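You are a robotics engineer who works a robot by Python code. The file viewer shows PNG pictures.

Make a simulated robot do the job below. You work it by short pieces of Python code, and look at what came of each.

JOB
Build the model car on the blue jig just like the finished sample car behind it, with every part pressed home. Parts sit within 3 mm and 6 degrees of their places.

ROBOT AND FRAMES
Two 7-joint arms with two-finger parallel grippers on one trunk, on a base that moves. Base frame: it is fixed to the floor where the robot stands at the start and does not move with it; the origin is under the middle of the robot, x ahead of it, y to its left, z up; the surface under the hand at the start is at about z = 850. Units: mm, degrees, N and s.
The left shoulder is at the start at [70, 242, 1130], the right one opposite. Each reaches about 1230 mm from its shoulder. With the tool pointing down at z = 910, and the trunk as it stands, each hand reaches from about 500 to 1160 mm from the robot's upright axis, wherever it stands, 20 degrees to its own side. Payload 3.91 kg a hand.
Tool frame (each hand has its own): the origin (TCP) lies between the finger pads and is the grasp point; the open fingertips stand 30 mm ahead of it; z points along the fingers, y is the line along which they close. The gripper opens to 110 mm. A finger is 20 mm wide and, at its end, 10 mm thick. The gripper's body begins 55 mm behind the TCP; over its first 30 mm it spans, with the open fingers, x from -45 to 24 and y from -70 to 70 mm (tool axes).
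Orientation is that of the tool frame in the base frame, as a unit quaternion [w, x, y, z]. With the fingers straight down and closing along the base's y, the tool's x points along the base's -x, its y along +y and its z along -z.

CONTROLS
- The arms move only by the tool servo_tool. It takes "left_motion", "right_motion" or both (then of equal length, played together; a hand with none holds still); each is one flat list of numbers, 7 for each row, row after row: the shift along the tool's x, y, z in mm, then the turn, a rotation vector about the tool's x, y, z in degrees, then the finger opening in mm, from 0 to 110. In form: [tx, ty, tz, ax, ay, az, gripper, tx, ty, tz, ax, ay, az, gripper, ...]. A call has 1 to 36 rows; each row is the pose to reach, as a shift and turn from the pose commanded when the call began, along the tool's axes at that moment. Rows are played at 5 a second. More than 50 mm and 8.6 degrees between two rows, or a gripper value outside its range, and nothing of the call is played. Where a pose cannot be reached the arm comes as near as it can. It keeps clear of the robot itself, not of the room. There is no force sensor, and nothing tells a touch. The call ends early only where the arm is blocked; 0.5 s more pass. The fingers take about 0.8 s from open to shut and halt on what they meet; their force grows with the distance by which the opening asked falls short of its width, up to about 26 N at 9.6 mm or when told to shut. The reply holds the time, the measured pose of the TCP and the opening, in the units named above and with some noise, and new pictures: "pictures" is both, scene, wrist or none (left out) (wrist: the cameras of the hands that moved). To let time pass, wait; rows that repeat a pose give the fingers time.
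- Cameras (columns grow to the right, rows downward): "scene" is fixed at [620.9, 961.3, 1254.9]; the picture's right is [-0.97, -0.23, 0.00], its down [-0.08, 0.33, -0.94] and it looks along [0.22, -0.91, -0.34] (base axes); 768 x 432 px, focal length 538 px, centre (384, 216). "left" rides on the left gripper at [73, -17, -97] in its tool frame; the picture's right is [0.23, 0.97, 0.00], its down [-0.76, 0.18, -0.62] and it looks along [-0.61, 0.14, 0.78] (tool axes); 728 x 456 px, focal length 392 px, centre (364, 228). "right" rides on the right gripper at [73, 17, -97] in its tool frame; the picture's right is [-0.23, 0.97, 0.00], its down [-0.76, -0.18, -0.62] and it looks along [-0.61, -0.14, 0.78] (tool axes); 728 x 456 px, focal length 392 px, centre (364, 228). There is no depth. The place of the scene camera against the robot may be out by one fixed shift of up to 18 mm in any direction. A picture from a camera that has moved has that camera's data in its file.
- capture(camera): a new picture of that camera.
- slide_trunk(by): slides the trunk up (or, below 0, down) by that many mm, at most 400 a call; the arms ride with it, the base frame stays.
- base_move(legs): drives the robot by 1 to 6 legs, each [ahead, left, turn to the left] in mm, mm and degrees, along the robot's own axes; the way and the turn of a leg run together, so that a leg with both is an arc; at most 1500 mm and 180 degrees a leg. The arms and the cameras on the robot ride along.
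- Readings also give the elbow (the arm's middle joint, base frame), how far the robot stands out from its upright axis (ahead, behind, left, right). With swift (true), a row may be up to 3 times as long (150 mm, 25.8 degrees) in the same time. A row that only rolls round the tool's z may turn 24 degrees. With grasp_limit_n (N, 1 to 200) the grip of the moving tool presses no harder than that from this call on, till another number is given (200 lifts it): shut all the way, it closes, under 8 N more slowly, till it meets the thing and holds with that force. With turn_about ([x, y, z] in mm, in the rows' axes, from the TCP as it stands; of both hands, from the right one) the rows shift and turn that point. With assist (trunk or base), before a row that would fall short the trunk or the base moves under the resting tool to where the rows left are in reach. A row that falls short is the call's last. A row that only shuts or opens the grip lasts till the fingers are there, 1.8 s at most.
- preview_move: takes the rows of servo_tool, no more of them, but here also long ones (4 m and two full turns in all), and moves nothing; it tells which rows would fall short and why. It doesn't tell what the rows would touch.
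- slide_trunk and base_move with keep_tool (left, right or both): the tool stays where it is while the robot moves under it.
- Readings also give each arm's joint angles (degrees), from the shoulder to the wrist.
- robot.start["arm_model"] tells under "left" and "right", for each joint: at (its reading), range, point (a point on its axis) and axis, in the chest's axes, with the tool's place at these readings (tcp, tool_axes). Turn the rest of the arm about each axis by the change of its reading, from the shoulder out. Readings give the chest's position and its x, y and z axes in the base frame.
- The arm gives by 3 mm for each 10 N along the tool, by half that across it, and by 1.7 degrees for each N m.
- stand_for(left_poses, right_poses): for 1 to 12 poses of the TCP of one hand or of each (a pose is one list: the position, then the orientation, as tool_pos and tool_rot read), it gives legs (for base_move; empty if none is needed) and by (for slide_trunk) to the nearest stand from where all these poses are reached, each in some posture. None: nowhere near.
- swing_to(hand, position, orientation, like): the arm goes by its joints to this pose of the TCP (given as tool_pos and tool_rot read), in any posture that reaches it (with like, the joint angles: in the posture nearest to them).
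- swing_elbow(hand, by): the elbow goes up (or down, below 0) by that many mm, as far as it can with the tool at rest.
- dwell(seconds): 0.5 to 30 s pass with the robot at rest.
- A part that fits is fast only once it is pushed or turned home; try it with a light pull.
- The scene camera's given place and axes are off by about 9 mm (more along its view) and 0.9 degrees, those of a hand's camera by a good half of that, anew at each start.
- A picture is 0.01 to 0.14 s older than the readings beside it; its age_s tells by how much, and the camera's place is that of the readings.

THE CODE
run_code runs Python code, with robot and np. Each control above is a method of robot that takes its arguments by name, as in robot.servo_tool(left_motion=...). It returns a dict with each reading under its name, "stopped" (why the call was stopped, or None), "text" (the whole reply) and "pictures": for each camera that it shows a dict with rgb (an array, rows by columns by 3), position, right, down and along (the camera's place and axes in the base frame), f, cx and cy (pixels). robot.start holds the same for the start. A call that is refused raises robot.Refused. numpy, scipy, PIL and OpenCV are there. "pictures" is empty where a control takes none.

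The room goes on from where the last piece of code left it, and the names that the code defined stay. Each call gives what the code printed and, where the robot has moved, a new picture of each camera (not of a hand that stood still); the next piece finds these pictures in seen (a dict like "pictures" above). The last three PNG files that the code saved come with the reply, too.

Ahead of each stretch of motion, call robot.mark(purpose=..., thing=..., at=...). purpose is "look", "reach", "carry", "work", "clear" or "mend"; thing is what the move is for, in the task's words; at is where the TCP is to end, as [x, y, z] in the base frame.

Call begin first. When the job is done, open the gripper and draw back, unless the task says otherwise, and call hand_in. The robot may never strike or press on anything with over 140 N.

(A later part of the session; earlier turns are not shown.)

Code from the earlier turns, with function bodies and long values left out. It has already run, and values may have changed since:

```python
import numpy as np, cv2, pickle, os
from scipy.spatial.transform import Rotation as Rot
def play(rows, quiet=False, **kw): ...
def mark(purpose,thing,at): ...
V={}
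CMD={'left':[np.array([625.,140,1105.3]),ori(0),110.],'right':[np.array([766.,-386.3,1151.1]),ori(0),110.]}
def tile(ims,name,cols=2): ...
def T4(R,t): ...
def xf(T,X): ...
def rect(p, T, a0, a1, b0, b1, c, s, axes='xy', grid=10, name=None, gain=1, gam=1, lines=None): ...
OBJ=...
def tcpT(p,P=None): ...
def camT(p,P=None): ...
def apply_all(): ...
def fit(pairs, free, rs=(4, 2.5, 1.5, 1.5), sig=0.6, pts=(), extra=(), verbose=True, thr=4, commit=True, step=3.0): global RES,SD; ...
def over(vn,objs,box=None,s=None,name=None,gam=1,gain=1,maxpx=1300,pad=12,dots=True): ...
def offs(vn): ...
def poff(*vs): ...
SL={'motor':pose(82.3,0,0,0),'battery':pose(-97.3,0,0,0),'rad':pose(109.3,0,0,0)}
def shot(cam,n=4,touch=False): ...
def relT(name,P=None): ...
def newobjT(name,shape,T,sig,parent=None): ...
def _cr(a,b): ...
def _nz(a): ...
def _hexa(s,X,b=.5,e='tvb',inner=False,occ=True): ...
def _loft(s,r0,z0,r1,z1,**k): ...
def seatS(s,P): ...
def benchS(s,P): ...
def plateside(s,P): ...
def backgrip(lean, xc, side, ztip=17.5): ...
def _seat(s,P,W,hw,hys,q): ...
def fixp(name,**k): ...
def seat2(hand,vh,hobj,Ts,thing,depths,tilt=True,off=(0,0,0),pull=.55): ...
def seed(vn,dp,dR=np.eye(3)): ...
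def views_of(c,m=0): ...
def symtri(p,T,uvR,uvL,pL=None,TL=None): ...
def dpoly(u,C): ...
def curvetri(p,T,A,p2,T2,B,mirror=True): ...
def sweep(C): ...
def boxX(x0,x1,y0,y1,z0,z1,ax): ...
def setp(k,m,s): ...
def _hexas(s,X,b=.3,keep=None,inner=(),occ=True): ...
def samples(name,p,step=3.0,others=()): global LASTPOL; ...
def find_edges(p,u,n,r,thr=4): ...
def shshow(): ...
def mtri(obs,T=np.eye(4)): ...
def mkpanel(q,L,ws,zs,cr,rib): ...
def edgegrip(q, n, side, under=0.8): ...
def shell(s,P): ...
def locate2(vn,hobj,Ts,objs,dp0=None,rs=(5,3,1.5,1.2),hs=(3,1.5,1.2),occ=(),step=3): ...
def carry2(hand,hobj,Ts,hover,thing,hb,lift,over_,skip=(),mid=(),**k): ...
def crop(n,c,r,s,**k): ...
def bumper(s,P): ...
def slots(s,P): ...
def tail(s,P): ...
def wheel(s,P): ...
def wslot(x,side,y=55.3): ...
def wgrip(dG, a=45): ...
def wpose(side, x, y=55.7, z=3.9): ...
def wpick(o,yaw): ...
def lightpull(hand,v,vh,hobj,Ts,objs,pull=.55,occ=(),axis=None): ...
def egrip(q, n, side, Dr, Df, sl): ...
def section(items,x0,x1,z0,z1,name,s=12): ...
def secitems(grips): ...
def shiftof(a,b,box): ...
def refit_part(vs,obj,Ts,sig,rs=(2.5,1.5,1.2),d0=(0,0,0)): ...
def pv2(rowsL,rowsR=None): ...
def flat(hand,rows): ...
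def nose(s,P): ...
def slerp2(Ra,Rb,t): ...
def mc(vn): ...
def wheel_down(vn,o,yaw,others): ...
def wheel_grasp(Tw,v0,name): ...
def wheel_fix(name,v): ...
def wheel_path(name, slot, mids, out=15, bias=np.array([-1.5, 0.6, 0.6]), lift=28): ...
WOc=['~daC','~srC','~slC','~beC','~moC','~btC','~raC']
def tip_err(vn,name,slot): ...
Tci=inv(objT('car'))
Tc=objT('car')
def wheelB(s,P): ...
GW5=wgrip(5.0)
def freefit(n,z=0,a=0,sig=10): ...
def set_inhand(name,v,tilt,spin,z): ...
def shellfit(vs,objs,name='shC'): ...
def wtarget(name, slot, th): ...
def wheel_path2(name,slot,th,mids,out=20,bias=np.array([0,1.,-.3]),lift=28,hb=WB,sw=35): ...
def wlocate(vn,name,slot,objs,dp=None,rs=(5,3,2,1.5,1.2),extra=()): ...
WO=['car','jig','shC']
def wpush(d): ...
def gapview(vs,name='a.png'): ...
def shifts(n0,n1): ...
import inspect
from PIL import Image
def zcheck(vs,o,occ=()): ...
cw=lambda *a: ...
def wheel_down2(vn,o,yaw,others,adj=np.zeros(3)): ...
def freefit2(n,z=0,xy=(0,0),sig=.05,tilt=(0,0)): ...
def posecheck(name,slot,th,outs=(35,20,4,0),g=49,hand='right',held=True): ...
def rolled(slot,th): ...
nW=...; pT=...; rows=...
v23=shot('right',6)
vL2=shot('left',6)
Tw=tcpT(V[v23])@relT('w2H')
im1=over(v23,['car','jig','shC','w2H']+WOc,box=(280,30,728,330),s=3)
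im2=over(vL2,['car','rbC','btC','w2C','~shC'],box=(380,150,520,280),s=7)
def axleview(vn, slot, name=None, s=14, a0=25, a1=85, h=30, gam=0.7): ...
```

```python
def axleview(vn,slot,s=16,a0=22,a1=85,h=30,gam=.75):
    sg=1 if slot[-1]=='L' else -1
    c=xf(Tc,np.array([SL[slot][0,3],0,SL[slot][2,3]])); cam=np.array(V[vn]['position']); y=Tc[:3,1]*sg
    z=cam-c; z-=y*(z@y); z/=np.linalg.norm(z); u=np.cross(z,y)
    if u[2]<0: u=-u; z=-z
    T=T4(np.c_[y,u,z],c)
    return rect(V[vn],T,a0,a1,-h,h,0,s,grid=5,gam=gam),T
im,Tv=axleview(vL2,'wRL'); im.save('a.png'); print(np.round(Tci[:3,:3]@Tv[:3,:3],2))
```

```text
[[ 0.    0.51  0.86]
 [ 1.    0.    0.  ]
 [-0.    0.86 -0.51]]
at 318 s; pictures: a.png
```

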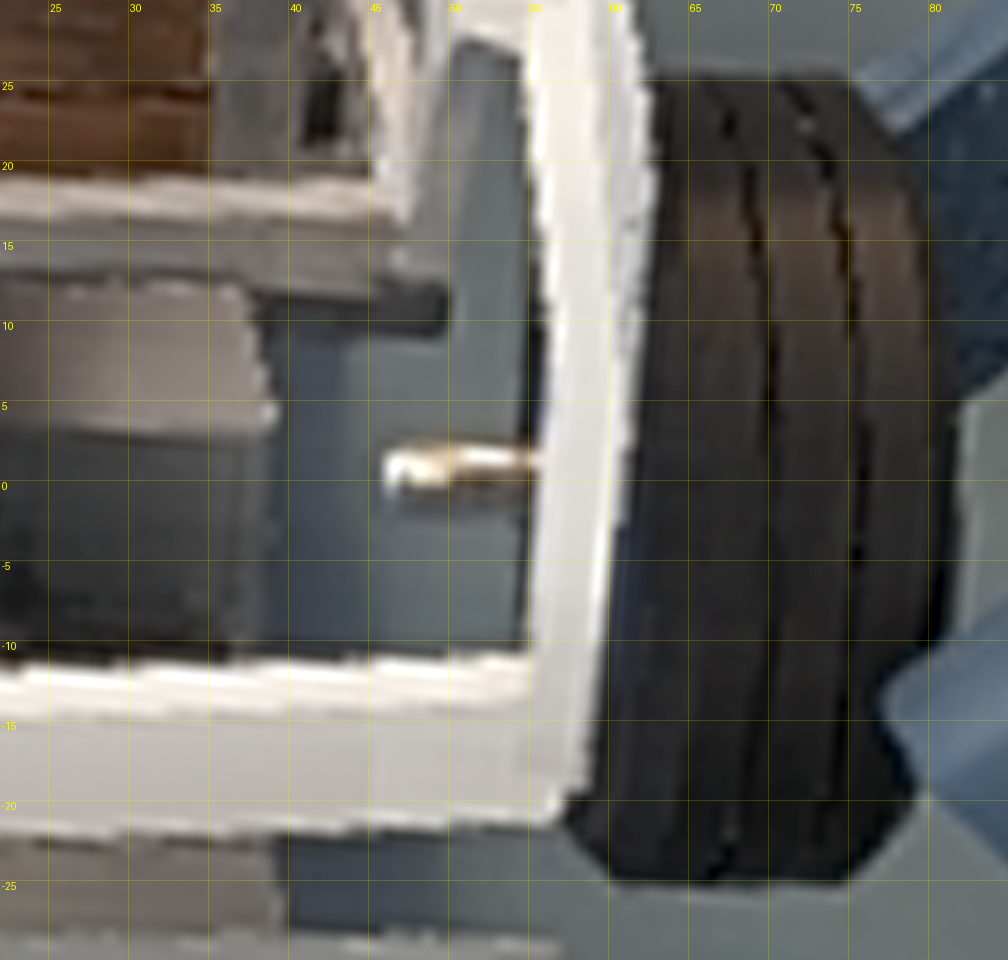

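```python
p0,R0_,g0=CMD['right']; Xc_,Yc_,Zc_=Tc[:3,0],Tc[:3,1],Tc[:3,2]
psW=p0-nW*19.4-Xc_*.65+Zc_*.4; RsW=R0_
mark('carry','wheel',psW+nW*3.5)
play({'right':[(psW+nW*d,RsW,0) for d in (17,14.5,13)]})
def wcheck(name,slot,prevv=None,left=True,dp=None):
    v=shot('right',6); T=freefit2(v,z=(GW5@relT(name))[2,3],xy=(GW5@relT(name))[:2,3],sig=3)
    f,t=wlocate(v,name,slot,WO,dp=dp if dp is not None else (offs(prevv) if prevv else None),rs=(3,2,1.5,1.2))
    vl=None
    if left:
        vl=shot('left',6); seed(vl,*offs(vL2)); fit({vl:['car','rbC','btC','~shC','~lvC','~rfC']},['v_'+vl+'.'],rs=(2,1.5,1.2),step=1.5,verbose=False)
        im,_=axleview(vl,slot); im.save('a.png')
    return v,vl,f,t
v24,vL3,f,t=wcheck('w2H','wRL',v23)
```

```text
right at [811.9  57.2 922.7] ypr [165.55  44.88   0.38] w 48.8 | meas-cmd [0.25 0.69 1.27] [-0.24  0.08 -0.13] q [87.2, 15.8, -93.3, 68.9, -49.9, 102.0, 70.1]
R72 ['R72/tmp', '243/243', '0.21'] [-0.04  0.84 -1.46] depth 3.54 [0.16 0.37 0.66]
R72/car 29/30 0.24 | R72/jig 139/161 0.12 | R72/shC 223/249 0.26
R72 true-cmd [-0.07 -1.17 -0.33] [-0.34 -0.24  0.02]
face-slot (car XYZ) [ 0.14 13.06  0.  ] tip X,Z [ 0.16 -0.16]
at 319 s; pictures: scene, right, a.png
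```

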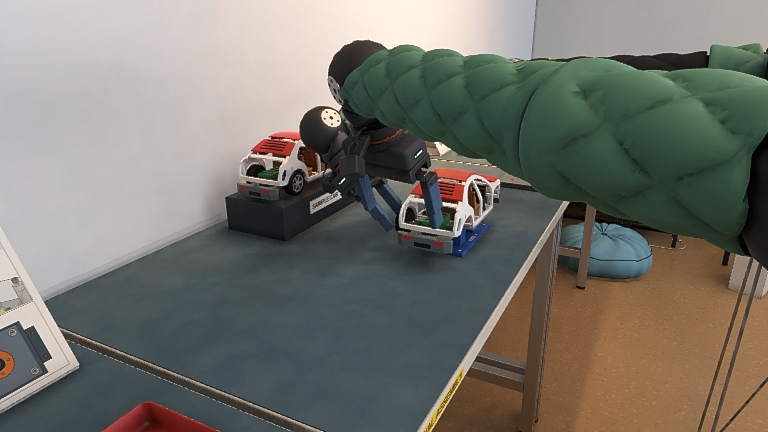

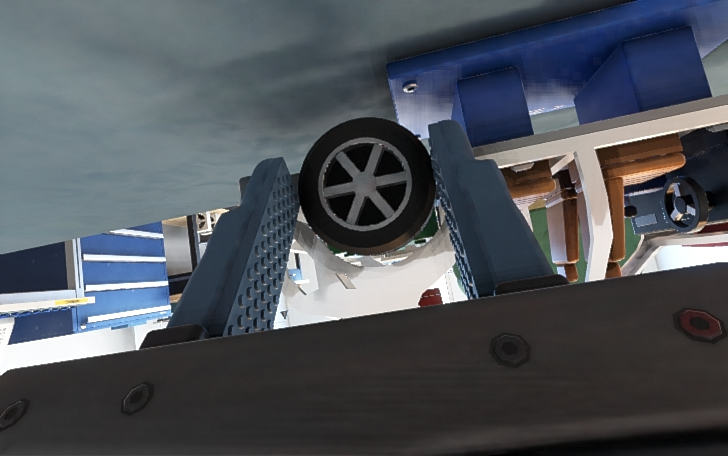

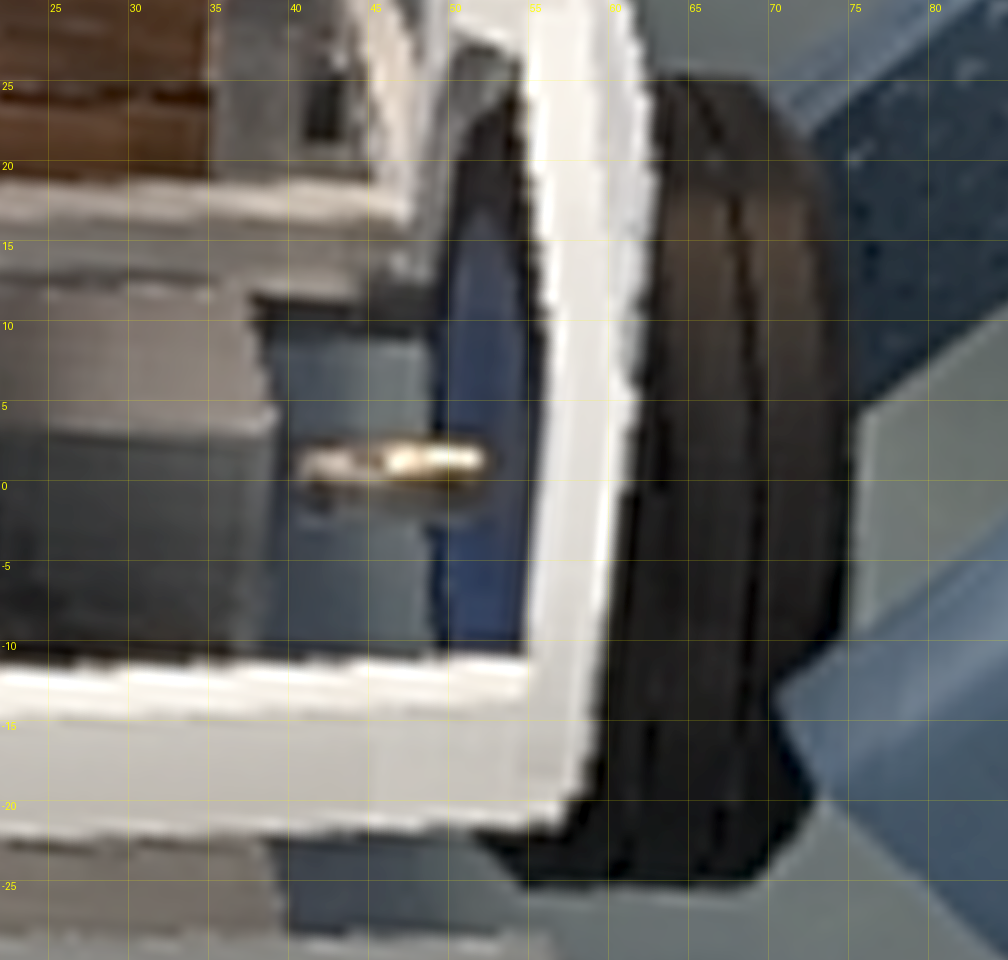

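```python
mark('work','wheel',psW+nW*2.5)
psW=psW-Xc_*.1+Zc_*.15
play({'right':[(psW+nW*d,RsW,0) for d in (11.2,9.8,8.4,6.5,4.5,2.6)]})
v25,vL4,f,t=wcheck('w2H','wRL',v24)
```

```text
right at [801.3  58.4 923. ] ypr [165.7   44.88   0.31] w 48.8 | meas-cmd [-0.28 -0.73  1.45] [-0.2   0.07 -0.02] q [87.2, 16.4, -93.2, 70.8, -49.8, 101.2, 71.1]
R73 ['R73/tmp', '243/243', '0.19'] [-0.05  0.84 -1.49] depth 3.51 [0.15 0.14 0.71]
R73/car 27/28 0.24 | R73/jig 121/153 0.18 | R73/shC 198/246 0.27
R73 true-cmd [ 0.01 -1.2  -0.17] [-0.33 -0.19  0.1 ]
face-slot (car XYZ) [0.09 2.74 0.33] tip X,Z [0.15 0.2 ]
at 321 s; pictures: scene, right, a.png
```

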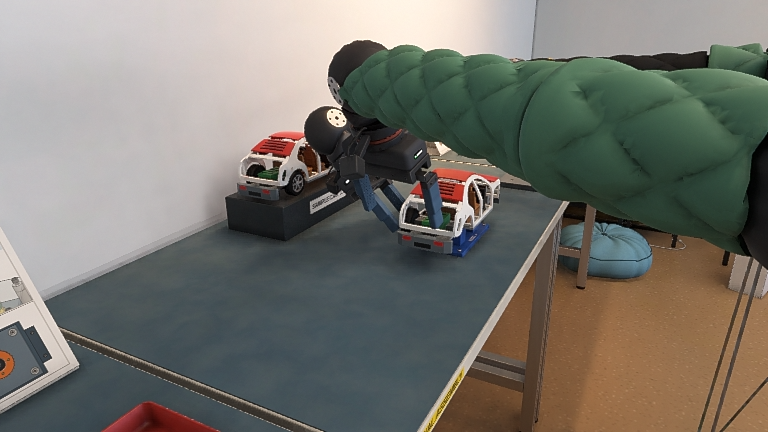

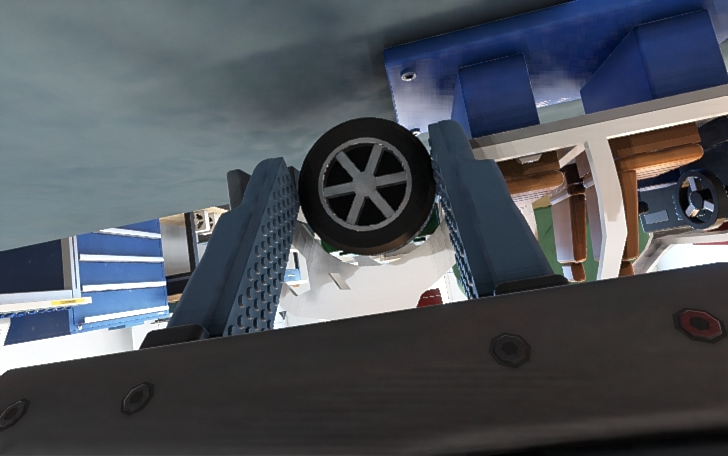

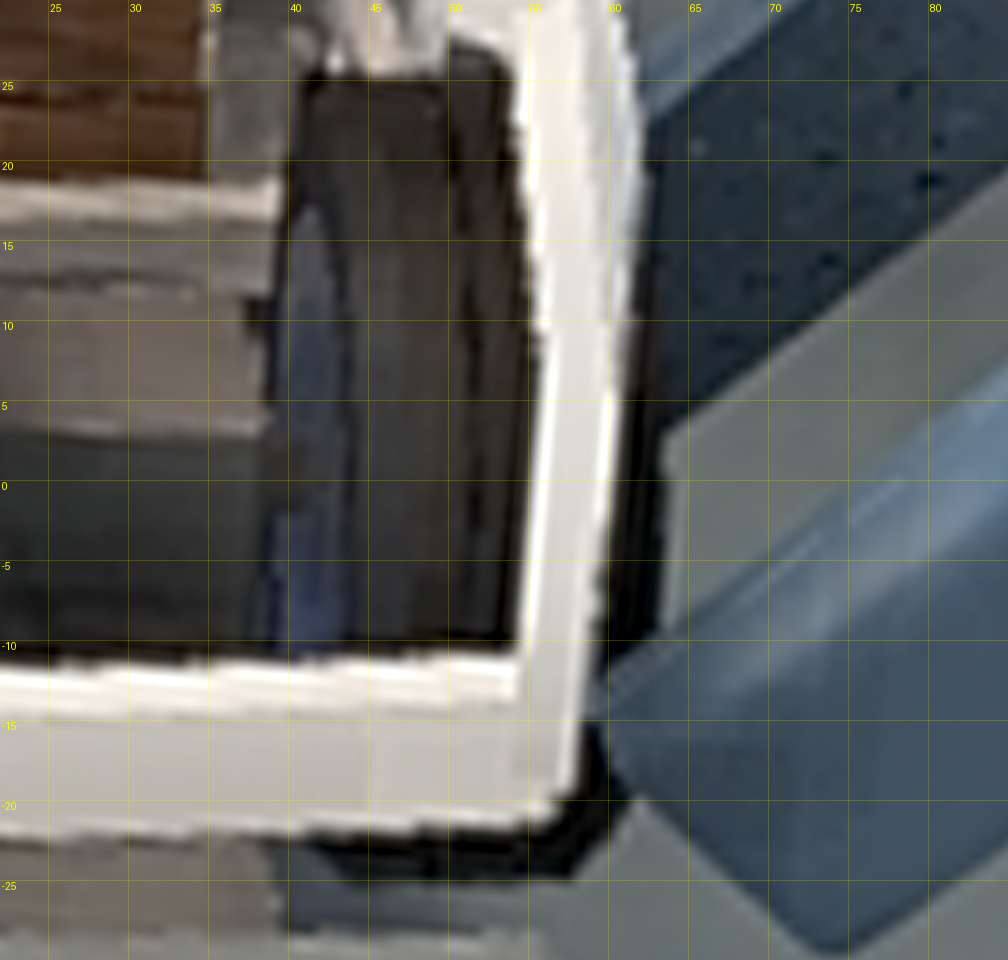

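```python
A=lambda v: V[v]['mean'] if getattr(V[v]['mean'],'ndim',0)==3 else V[v]['rgb']
for a,b in [(vL2,vL3),(vL3,vL4)]:
    print(a,b,'bumper',shiftof(A(a),A(b),(300,140,440,195)),'louvre',shiftof(A(a),A(b),(295,270,435,315)),'near post',shiftof(A(a),A(b),(285,185,320,270)))
poff(vL2,vL3,vL4)
def lshot():
    vl=shot('left',6); seed(vl,*offs(vL2)); return vl
seed(vL4,*offs(vL2)); apply_all() if False else None
im,_=axleview(vL4,'wRL'); im.save('a.png')
```

```text
L96 L97 bumper [-0.21  0.23] louvre [-0.16  0.18] near post [-0.    0.12]
L97 L98 bumper [-0.23  0.04] louvre [-0.28  0.08] near post [-0.34  0.11]
L96 true-cmd [-2.41  2.32 -0.43] [ 0.34 -0.22 -0.4 ]
L97 true-cmd [-2.46  2.24 -0.56] [ 0.39 -0.26 -0.38]
L98 true-cmd [-2.64  1.78 -1.2 ] [ 0.33 -0.25 -0.43]
at 321 s; pictures: a.png
```

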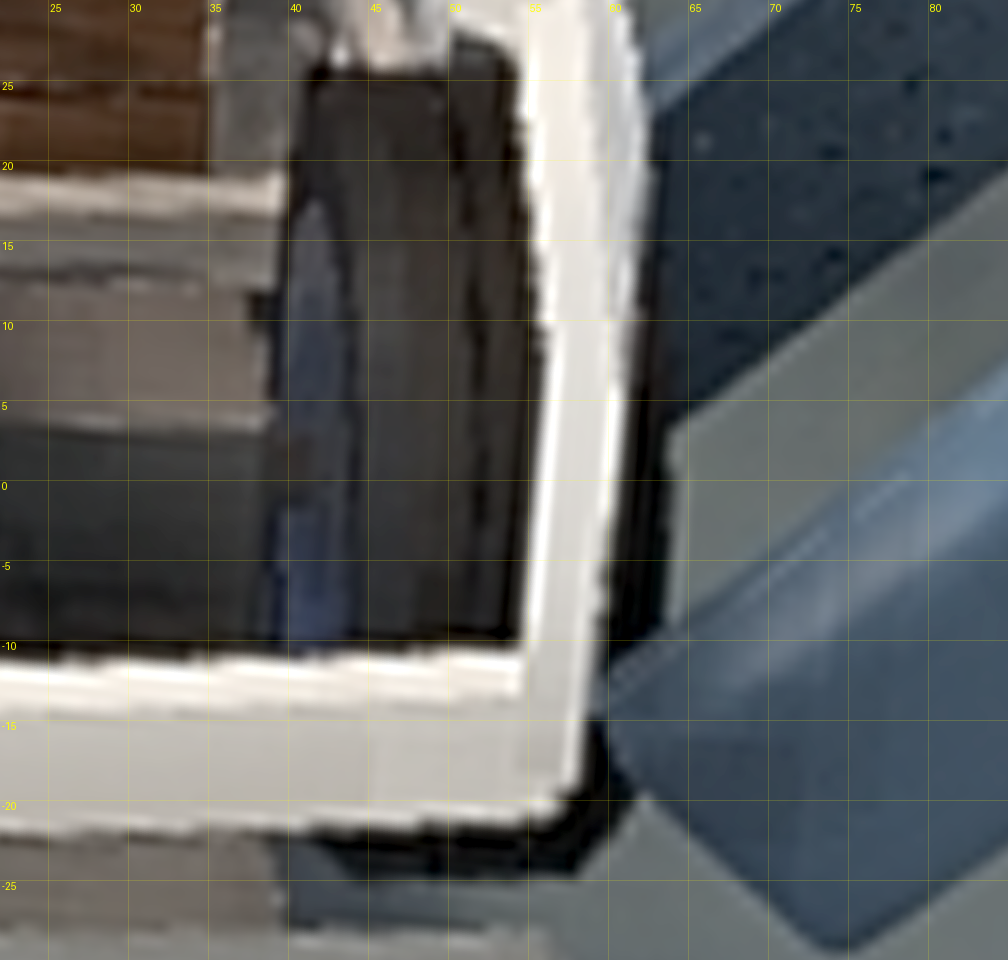

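```python
play({'right':[(psW+nW*d,RsW,0) for d in (1.7,.9)]})
v26,vL5,f,t=wcheck('w2H','wRL',v25)
print(shiftof(A(vL4),A(vL5),(300,140,440,195)),shiftof(A(vL4),A(vL5),(452,188,495,215)))
```

```text
right at [799.8  59.  921.8] ypr [165.81  44.73   0.37] w 48.8 | meas-cmd [-0.13 -0.55  0.25] [-0.28 -0.07  0.13] q [87.2, 16.4, -93.2, 71.0, -49.8, 101.1, 71.2]
R74 ['R74/tmp', '243/243', '0.19'] [-0.05  0.86 -1.55] depth 3.45 [0.18 0.26 0.74]
R74/car 27/27 0.20 | R74/jig 125/151 0.23 | R74/shC 190/245 0.29
R74 true-cmd [ 0.7  -1.72 -0.25] [-0.14 -0.05 -0.02]
face-slot (car XYZ) [0.34 1.79 0.34] tip X,Z [0.32 0.29]
[-0.1 -0.1] [-1.82 -0.43]
at 322 s; pictures: scene, a.png
```

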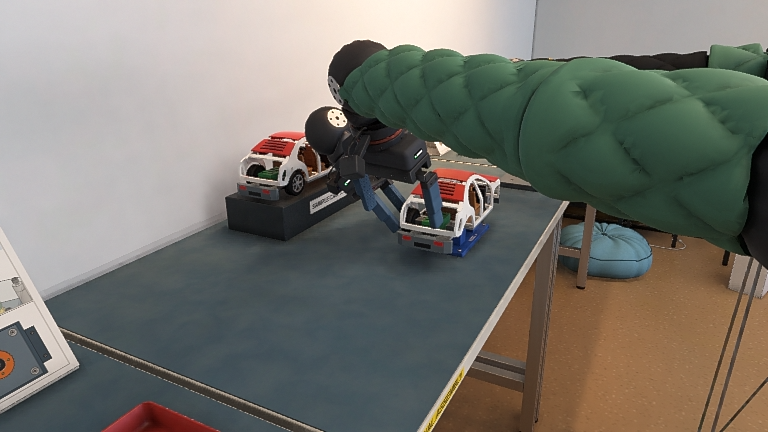

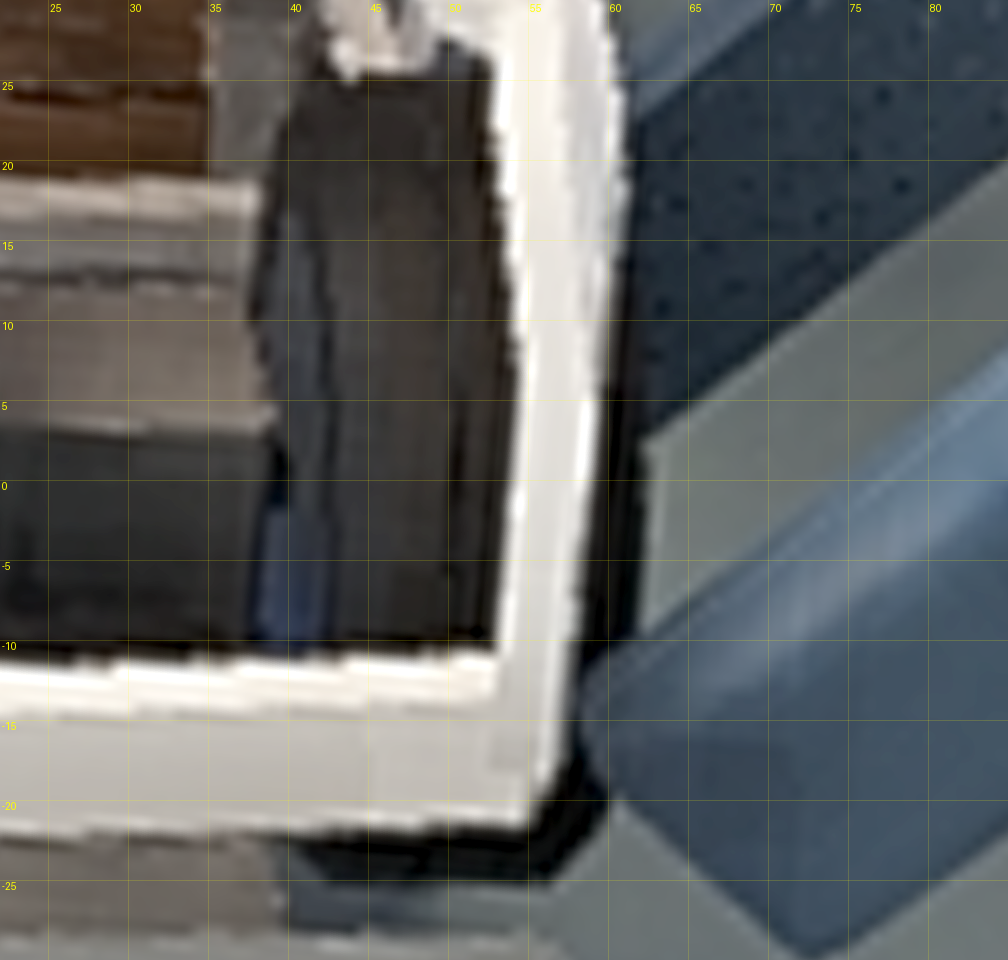

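```python
for a,b in [(vL3,vL4),(vL4,vL5)]:
    print(a,b,'bumper',shiftof(A(a),A(b),(300,140,440,185)),'louvre',shiftof(A(a),A(b),(295,275,435,315)),'near post',shiftof(A(a),A(b),(285,188,312,260)),'battery',shiftof(A(a),A(b),(350,212,400,250)),'roof',shiftof(A(a),A(b),(305,312,425,330)))
def big(v,box,s): 
    return Image.fromarray(np.clip(A(v),0,255).astype(np.uint8)).crop(box).resize(((box[2]-box[0])*s,(box[3]-box[1])*s),Image.BICUBIC)
tile([big(v,(280,130,480,345),4) for v in (vL3,vL5)],'a.png',cols=2)
tile([big(v,(440,80,728,290),4) for v in (v24,v26)],'b.png',cols=1)
```

```text
L97 L98 bumper [-0.24  0.06] louvre [-0.28  0.08] near post [-0.32  0.15] battery [-0.14  0.1 ] roof [-0.27  0.04]
L98 L99 bumper [ 0.13 -0.14] louvre [-0.76 -0.11] near post [-1.74 -0.15] battery [ 0.12 -0.09] roof [-0.92 -0.12]
at 322 s; pictures: a.png, b.png
```

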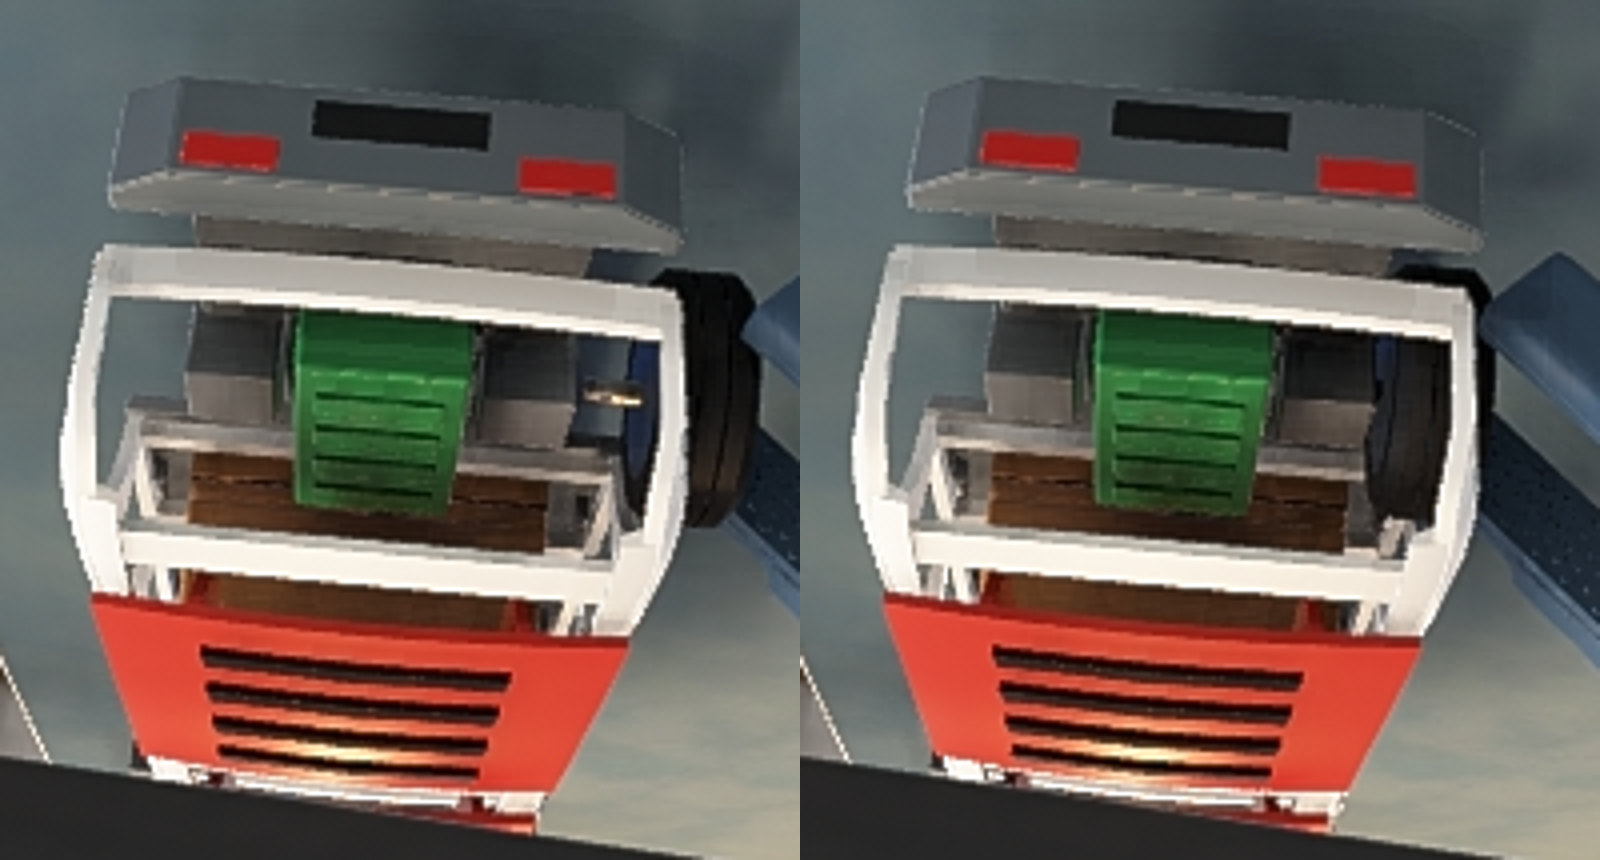

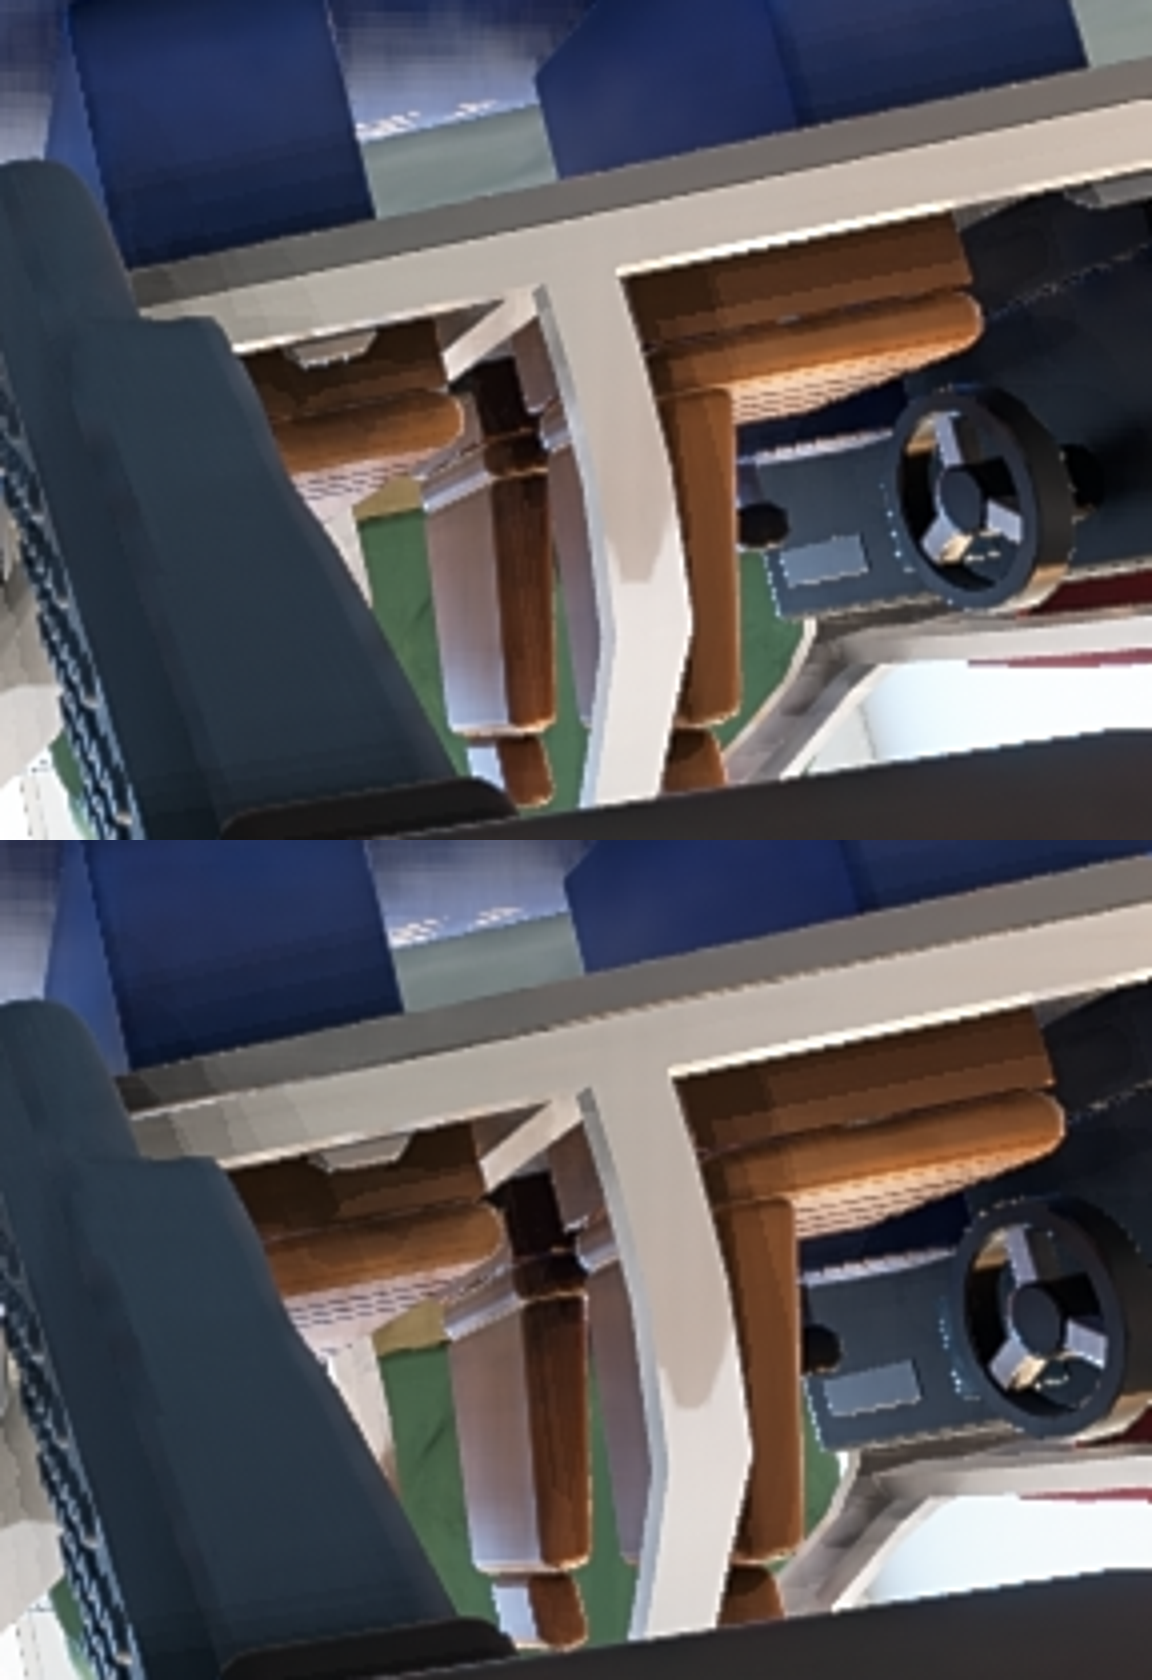

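```python
mark('work','wheel',psW+nW*7.5)
p0,R0_,g0=CMD['right']
play({'right':[(p0,RsW,54)]},quiet=True)
play({'right':[(psW+nW*d,RsW,54) for d in (3,7.5)]})
v27=shot('right',6); vL6=lshot()
for a,b in [(vL3,vL6),(vL5,vL6)]:
    print(a,b,'bumper',shiftof(A(a),A(b),(300,140,440,185)),'louvre',shiftof(A(a),A(b),(295,275,435,312)),'near post',shiftof(A(a),A(b),(285,188,312,260)),'battery',shiftof(A(a),A(b),(350,212,400,250)))
im,_=axleview(vL6,'wRL'); im.save('a.png')
```

```text
right at [806.3  58.2 921.8] ypr [165.31  44.88   0.35] w 54.0 | meas-cmd [-0.03  0.26  0.23] [-0.22  0.07 -0.38] q [87.1, 16.2, -93.2, 70.0, -49.8, 101.3, 70.9]
L97 L100 bumper [-0.13  0.03] louvre [0.11 0.2 ] near post [2.87 0.14] battery [-0.08  0.09]
L99 L100 bumper [-0.07  0.1 ] louvre [0.75 0.17] near post [4.94 0.3 ] battery [-0.05  0.09]
at 323 s; pictures: scene, right, a.png
```

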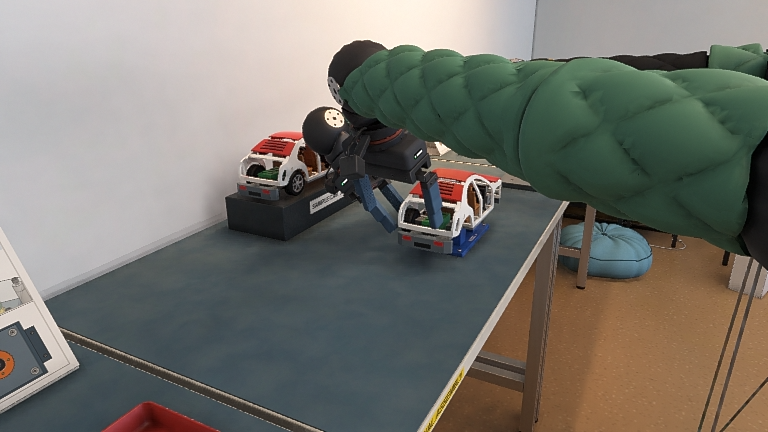

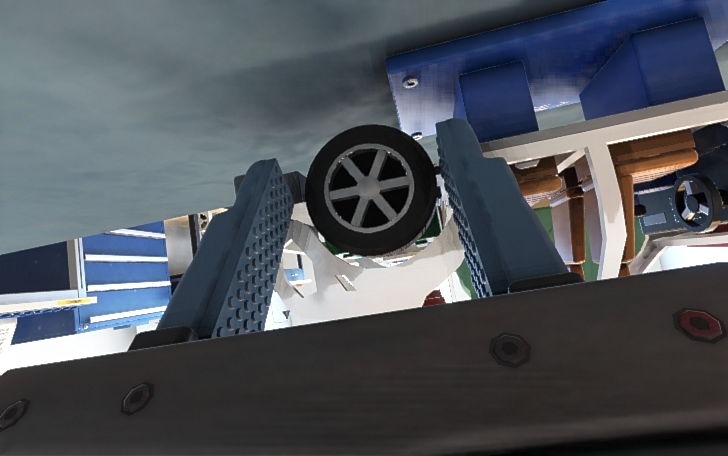

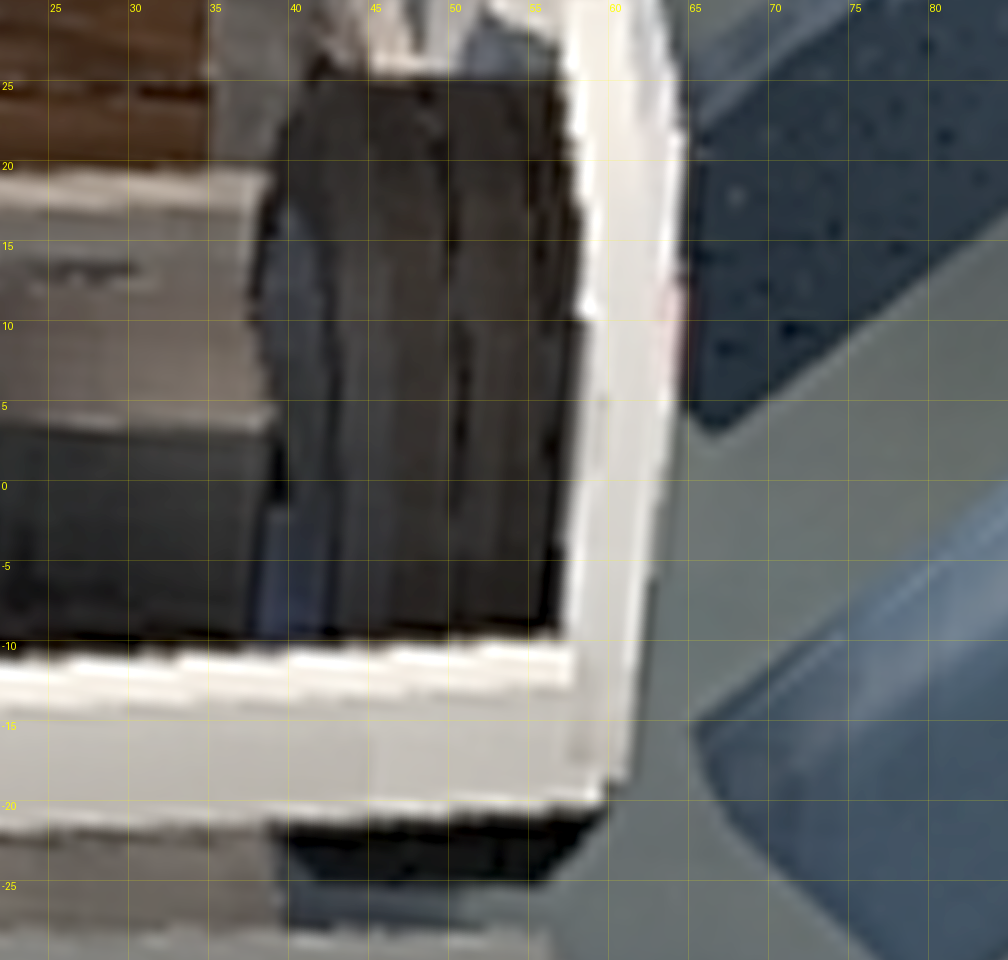

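```python
tile([big(v,(280,130,480,345),4) for v in (vL3,vL6)],'a.png',cols=2)
tile([big(v,(440,80,728,290),4) for v in (v23,v27)],'b.png',cols=1)
```

```text
at 323 s; pictures: a.png, b.png
```

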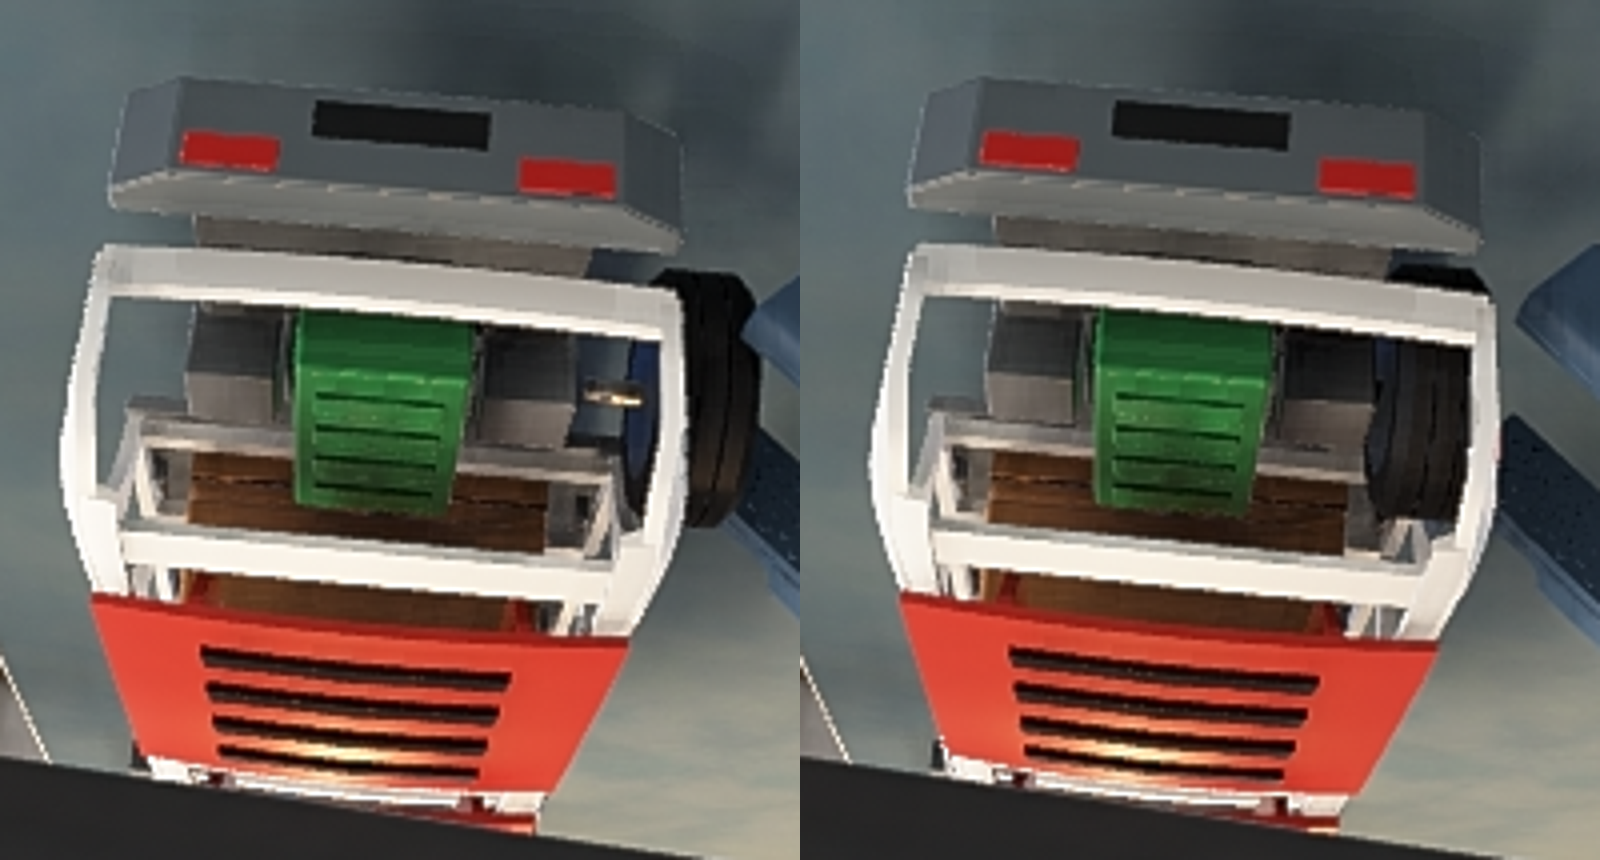

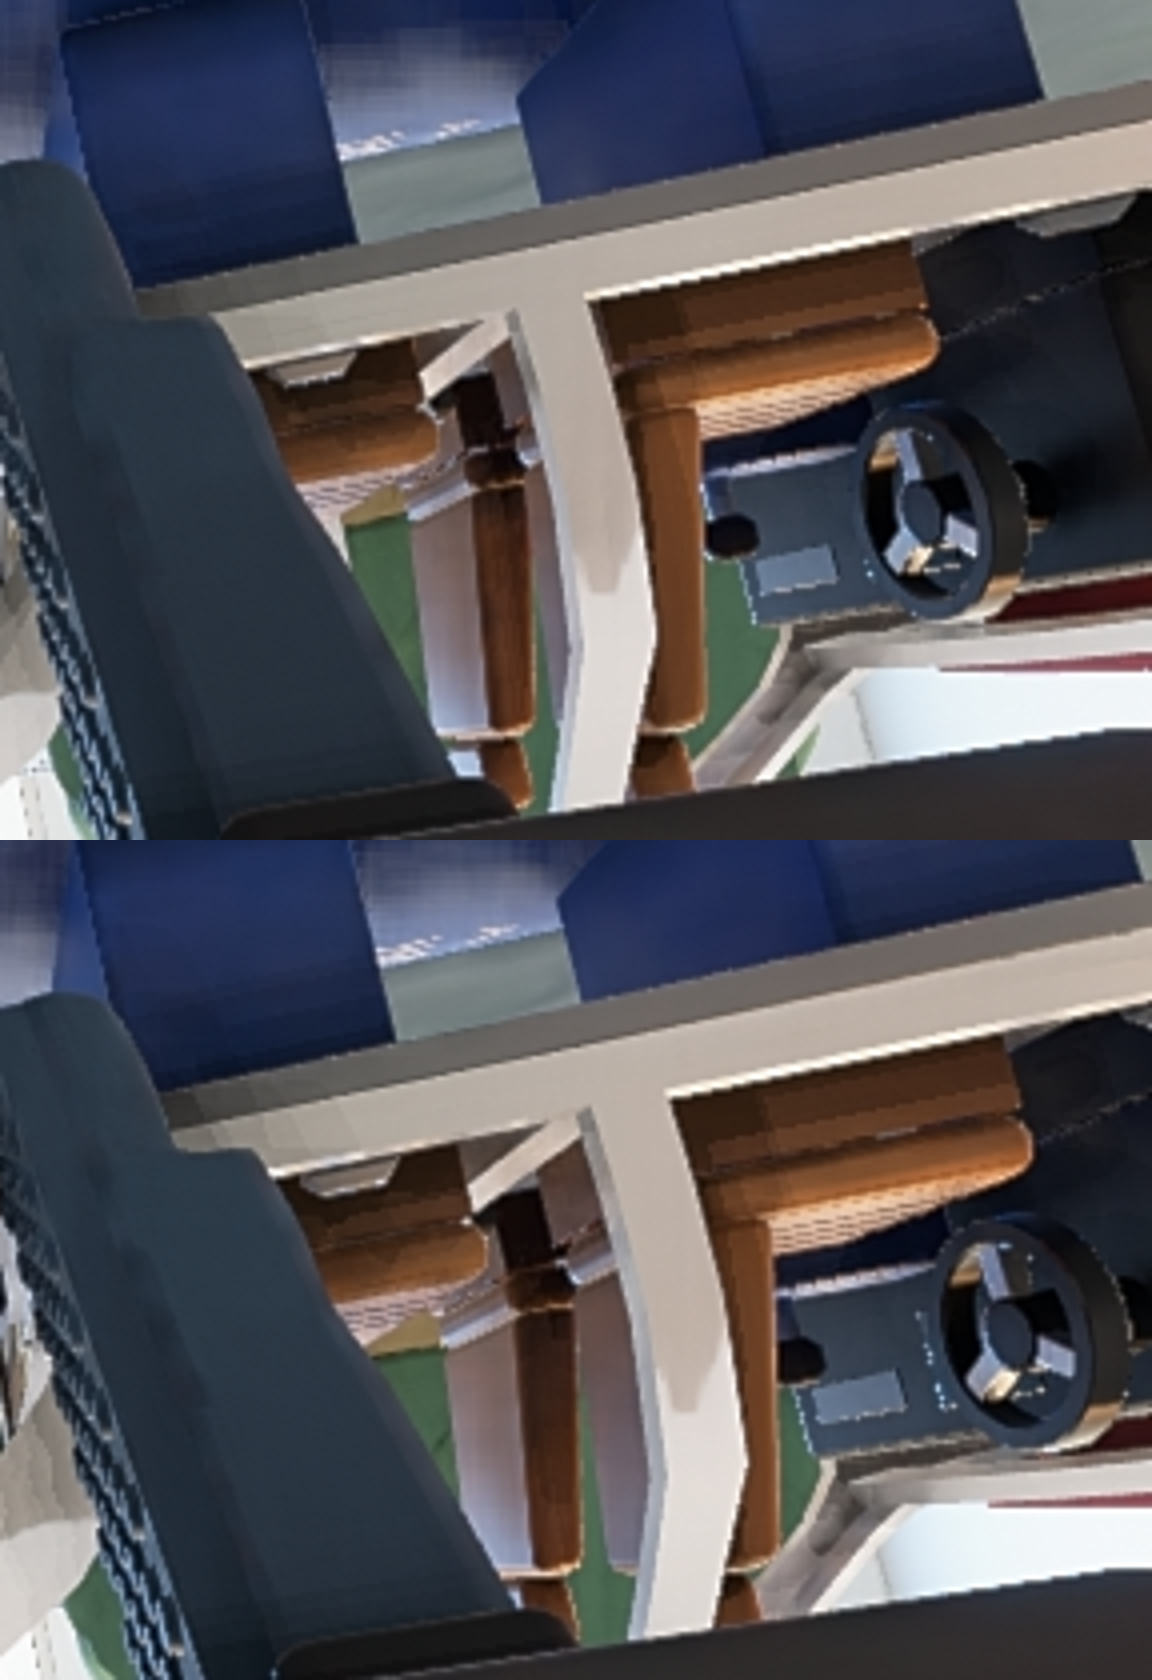

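```python
mark('work','wheel',psW+nW*2.8)
play({'right':[(psW+nW*7.5,RsW,24)]},quiet=True)
def wp2(d,d0=2.8): return psW+nW*d-Zc_*max(0,d0-d)/3
play({'right':[(wp2(d),RsW,24) for d in (5.6,4.2,2.8,1.5)]})
v28=shot('right',6,touch=True); vL7=lshot()
def lshifts(a,b): print(a,b,'bumper',shiftof(A(a),A(b),(300,140,425,185)),'near post',shiftof(A(a),A(b),(285,188,312,260)),'battery',shiftof(A(a),A(b),(350,212,400,250)),'floor',shiftof(A(a),A(b),(200,150,260,260)))
lshifts(vL6,vL7)
tile([axleview(v,'wRL',s=12,a0=25,a1=80)[0] for v in (vL6,vL7)],'a.png',cols=2)
```

```text
right at [803.3  59.2 921.2] ypr [ 1.6564e+02  4.5030e+01 -1.4000e-01] w 23.5 | meas-cmd [ 2.78 -0.2   0.08] [ 0.15  0.13 -0.4 ] q [87.0, 16.5, -93.0, 70.7, -49.6, 100.9, 71.2]
L100 L101 bumper [-0.41  0.25] near post [-0.32  0.2 ] battery [-0.51  0.3 ] floor [-0.13  0.3 ]
at 325 s; pictures: scene, right, a.png
```

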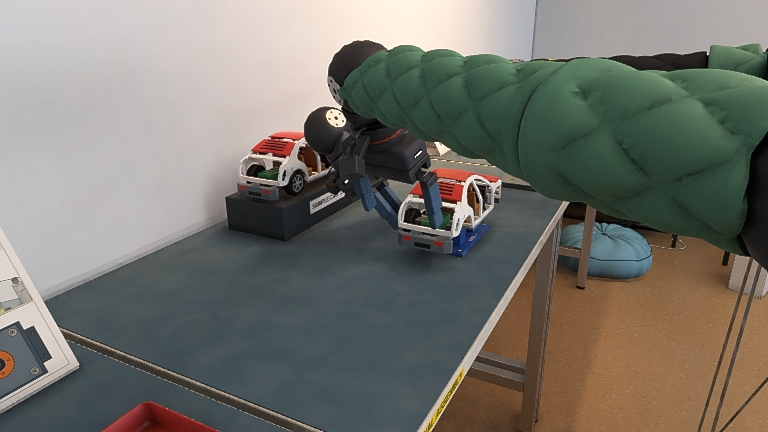

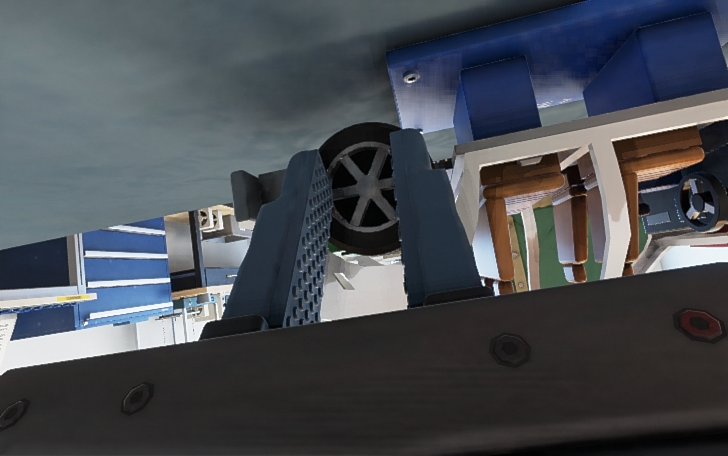

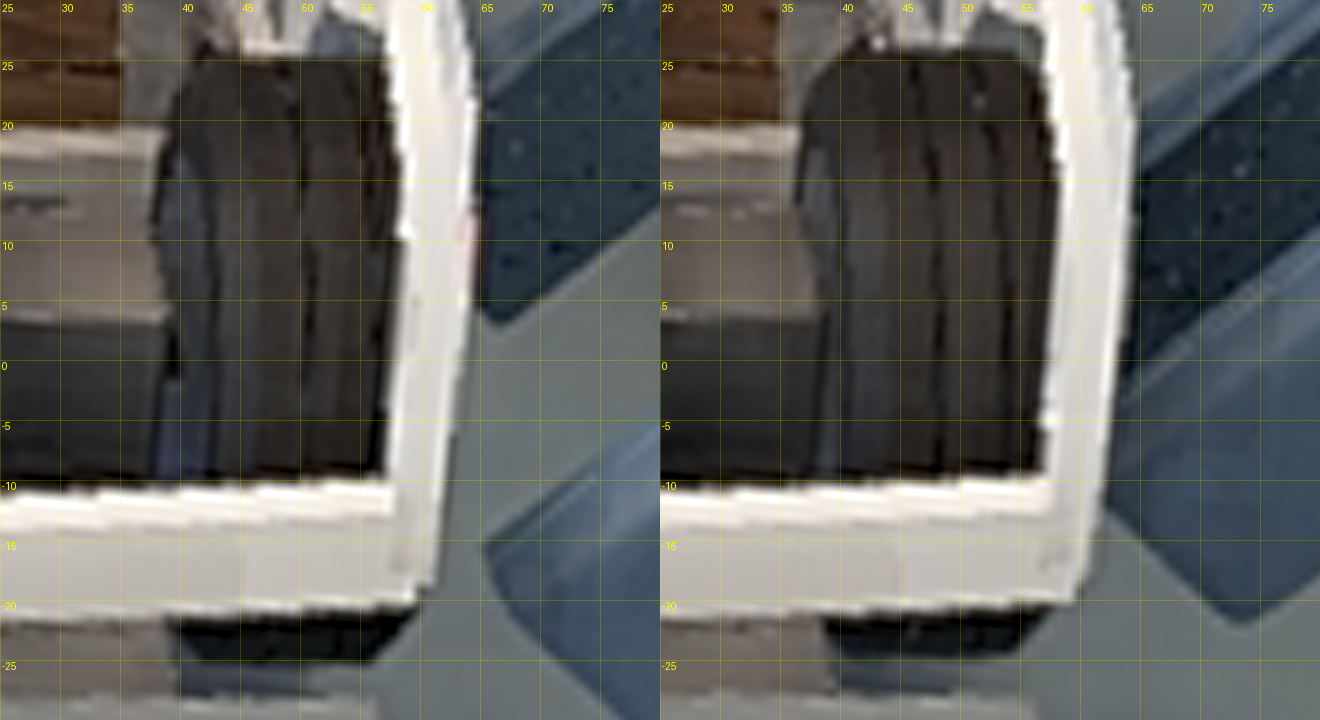

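```python
play({'right':[(wp2(d,4.2),RsW,24) for d in (.2,-1.3)]})
v29=shot('right',6,touch=True); vL8=lshot()
lshifts(vL7,vL8)
print('tyre grooves',shiftof(A(vL7),A(vL8),(428,222,442,250)),'tyre low',shiftof(A(vL7),A(vL8),(436,194,452,201)))
tile([axleview(v,'wRL',s=14,a0=25,a1=70,gam=.55)[0] for v in (vL7,vL8)],'a.png',cols=2)
```

```text
right at [803.1  59.2 921.3] ypr [165.42  44.82  -0.2 ] w 23.5 | meas-cmd [ 5.3  -0.88  1.59] [ 0.14 -0.08 -0.67] q [87.1, 16.6, -93.0, 71.0, -49.7, 100.7, 71.3]
L101 L102 bumper [-0.22 -0.06] near post [-0.31 -0.27] battery [-0.23  0.01] floor [-0.1   0.18]
tyre grooves [-0.25 -0.2 ] tyre low [-0.36 -0.03]
at 326 s; pictures: scene, a.png
```

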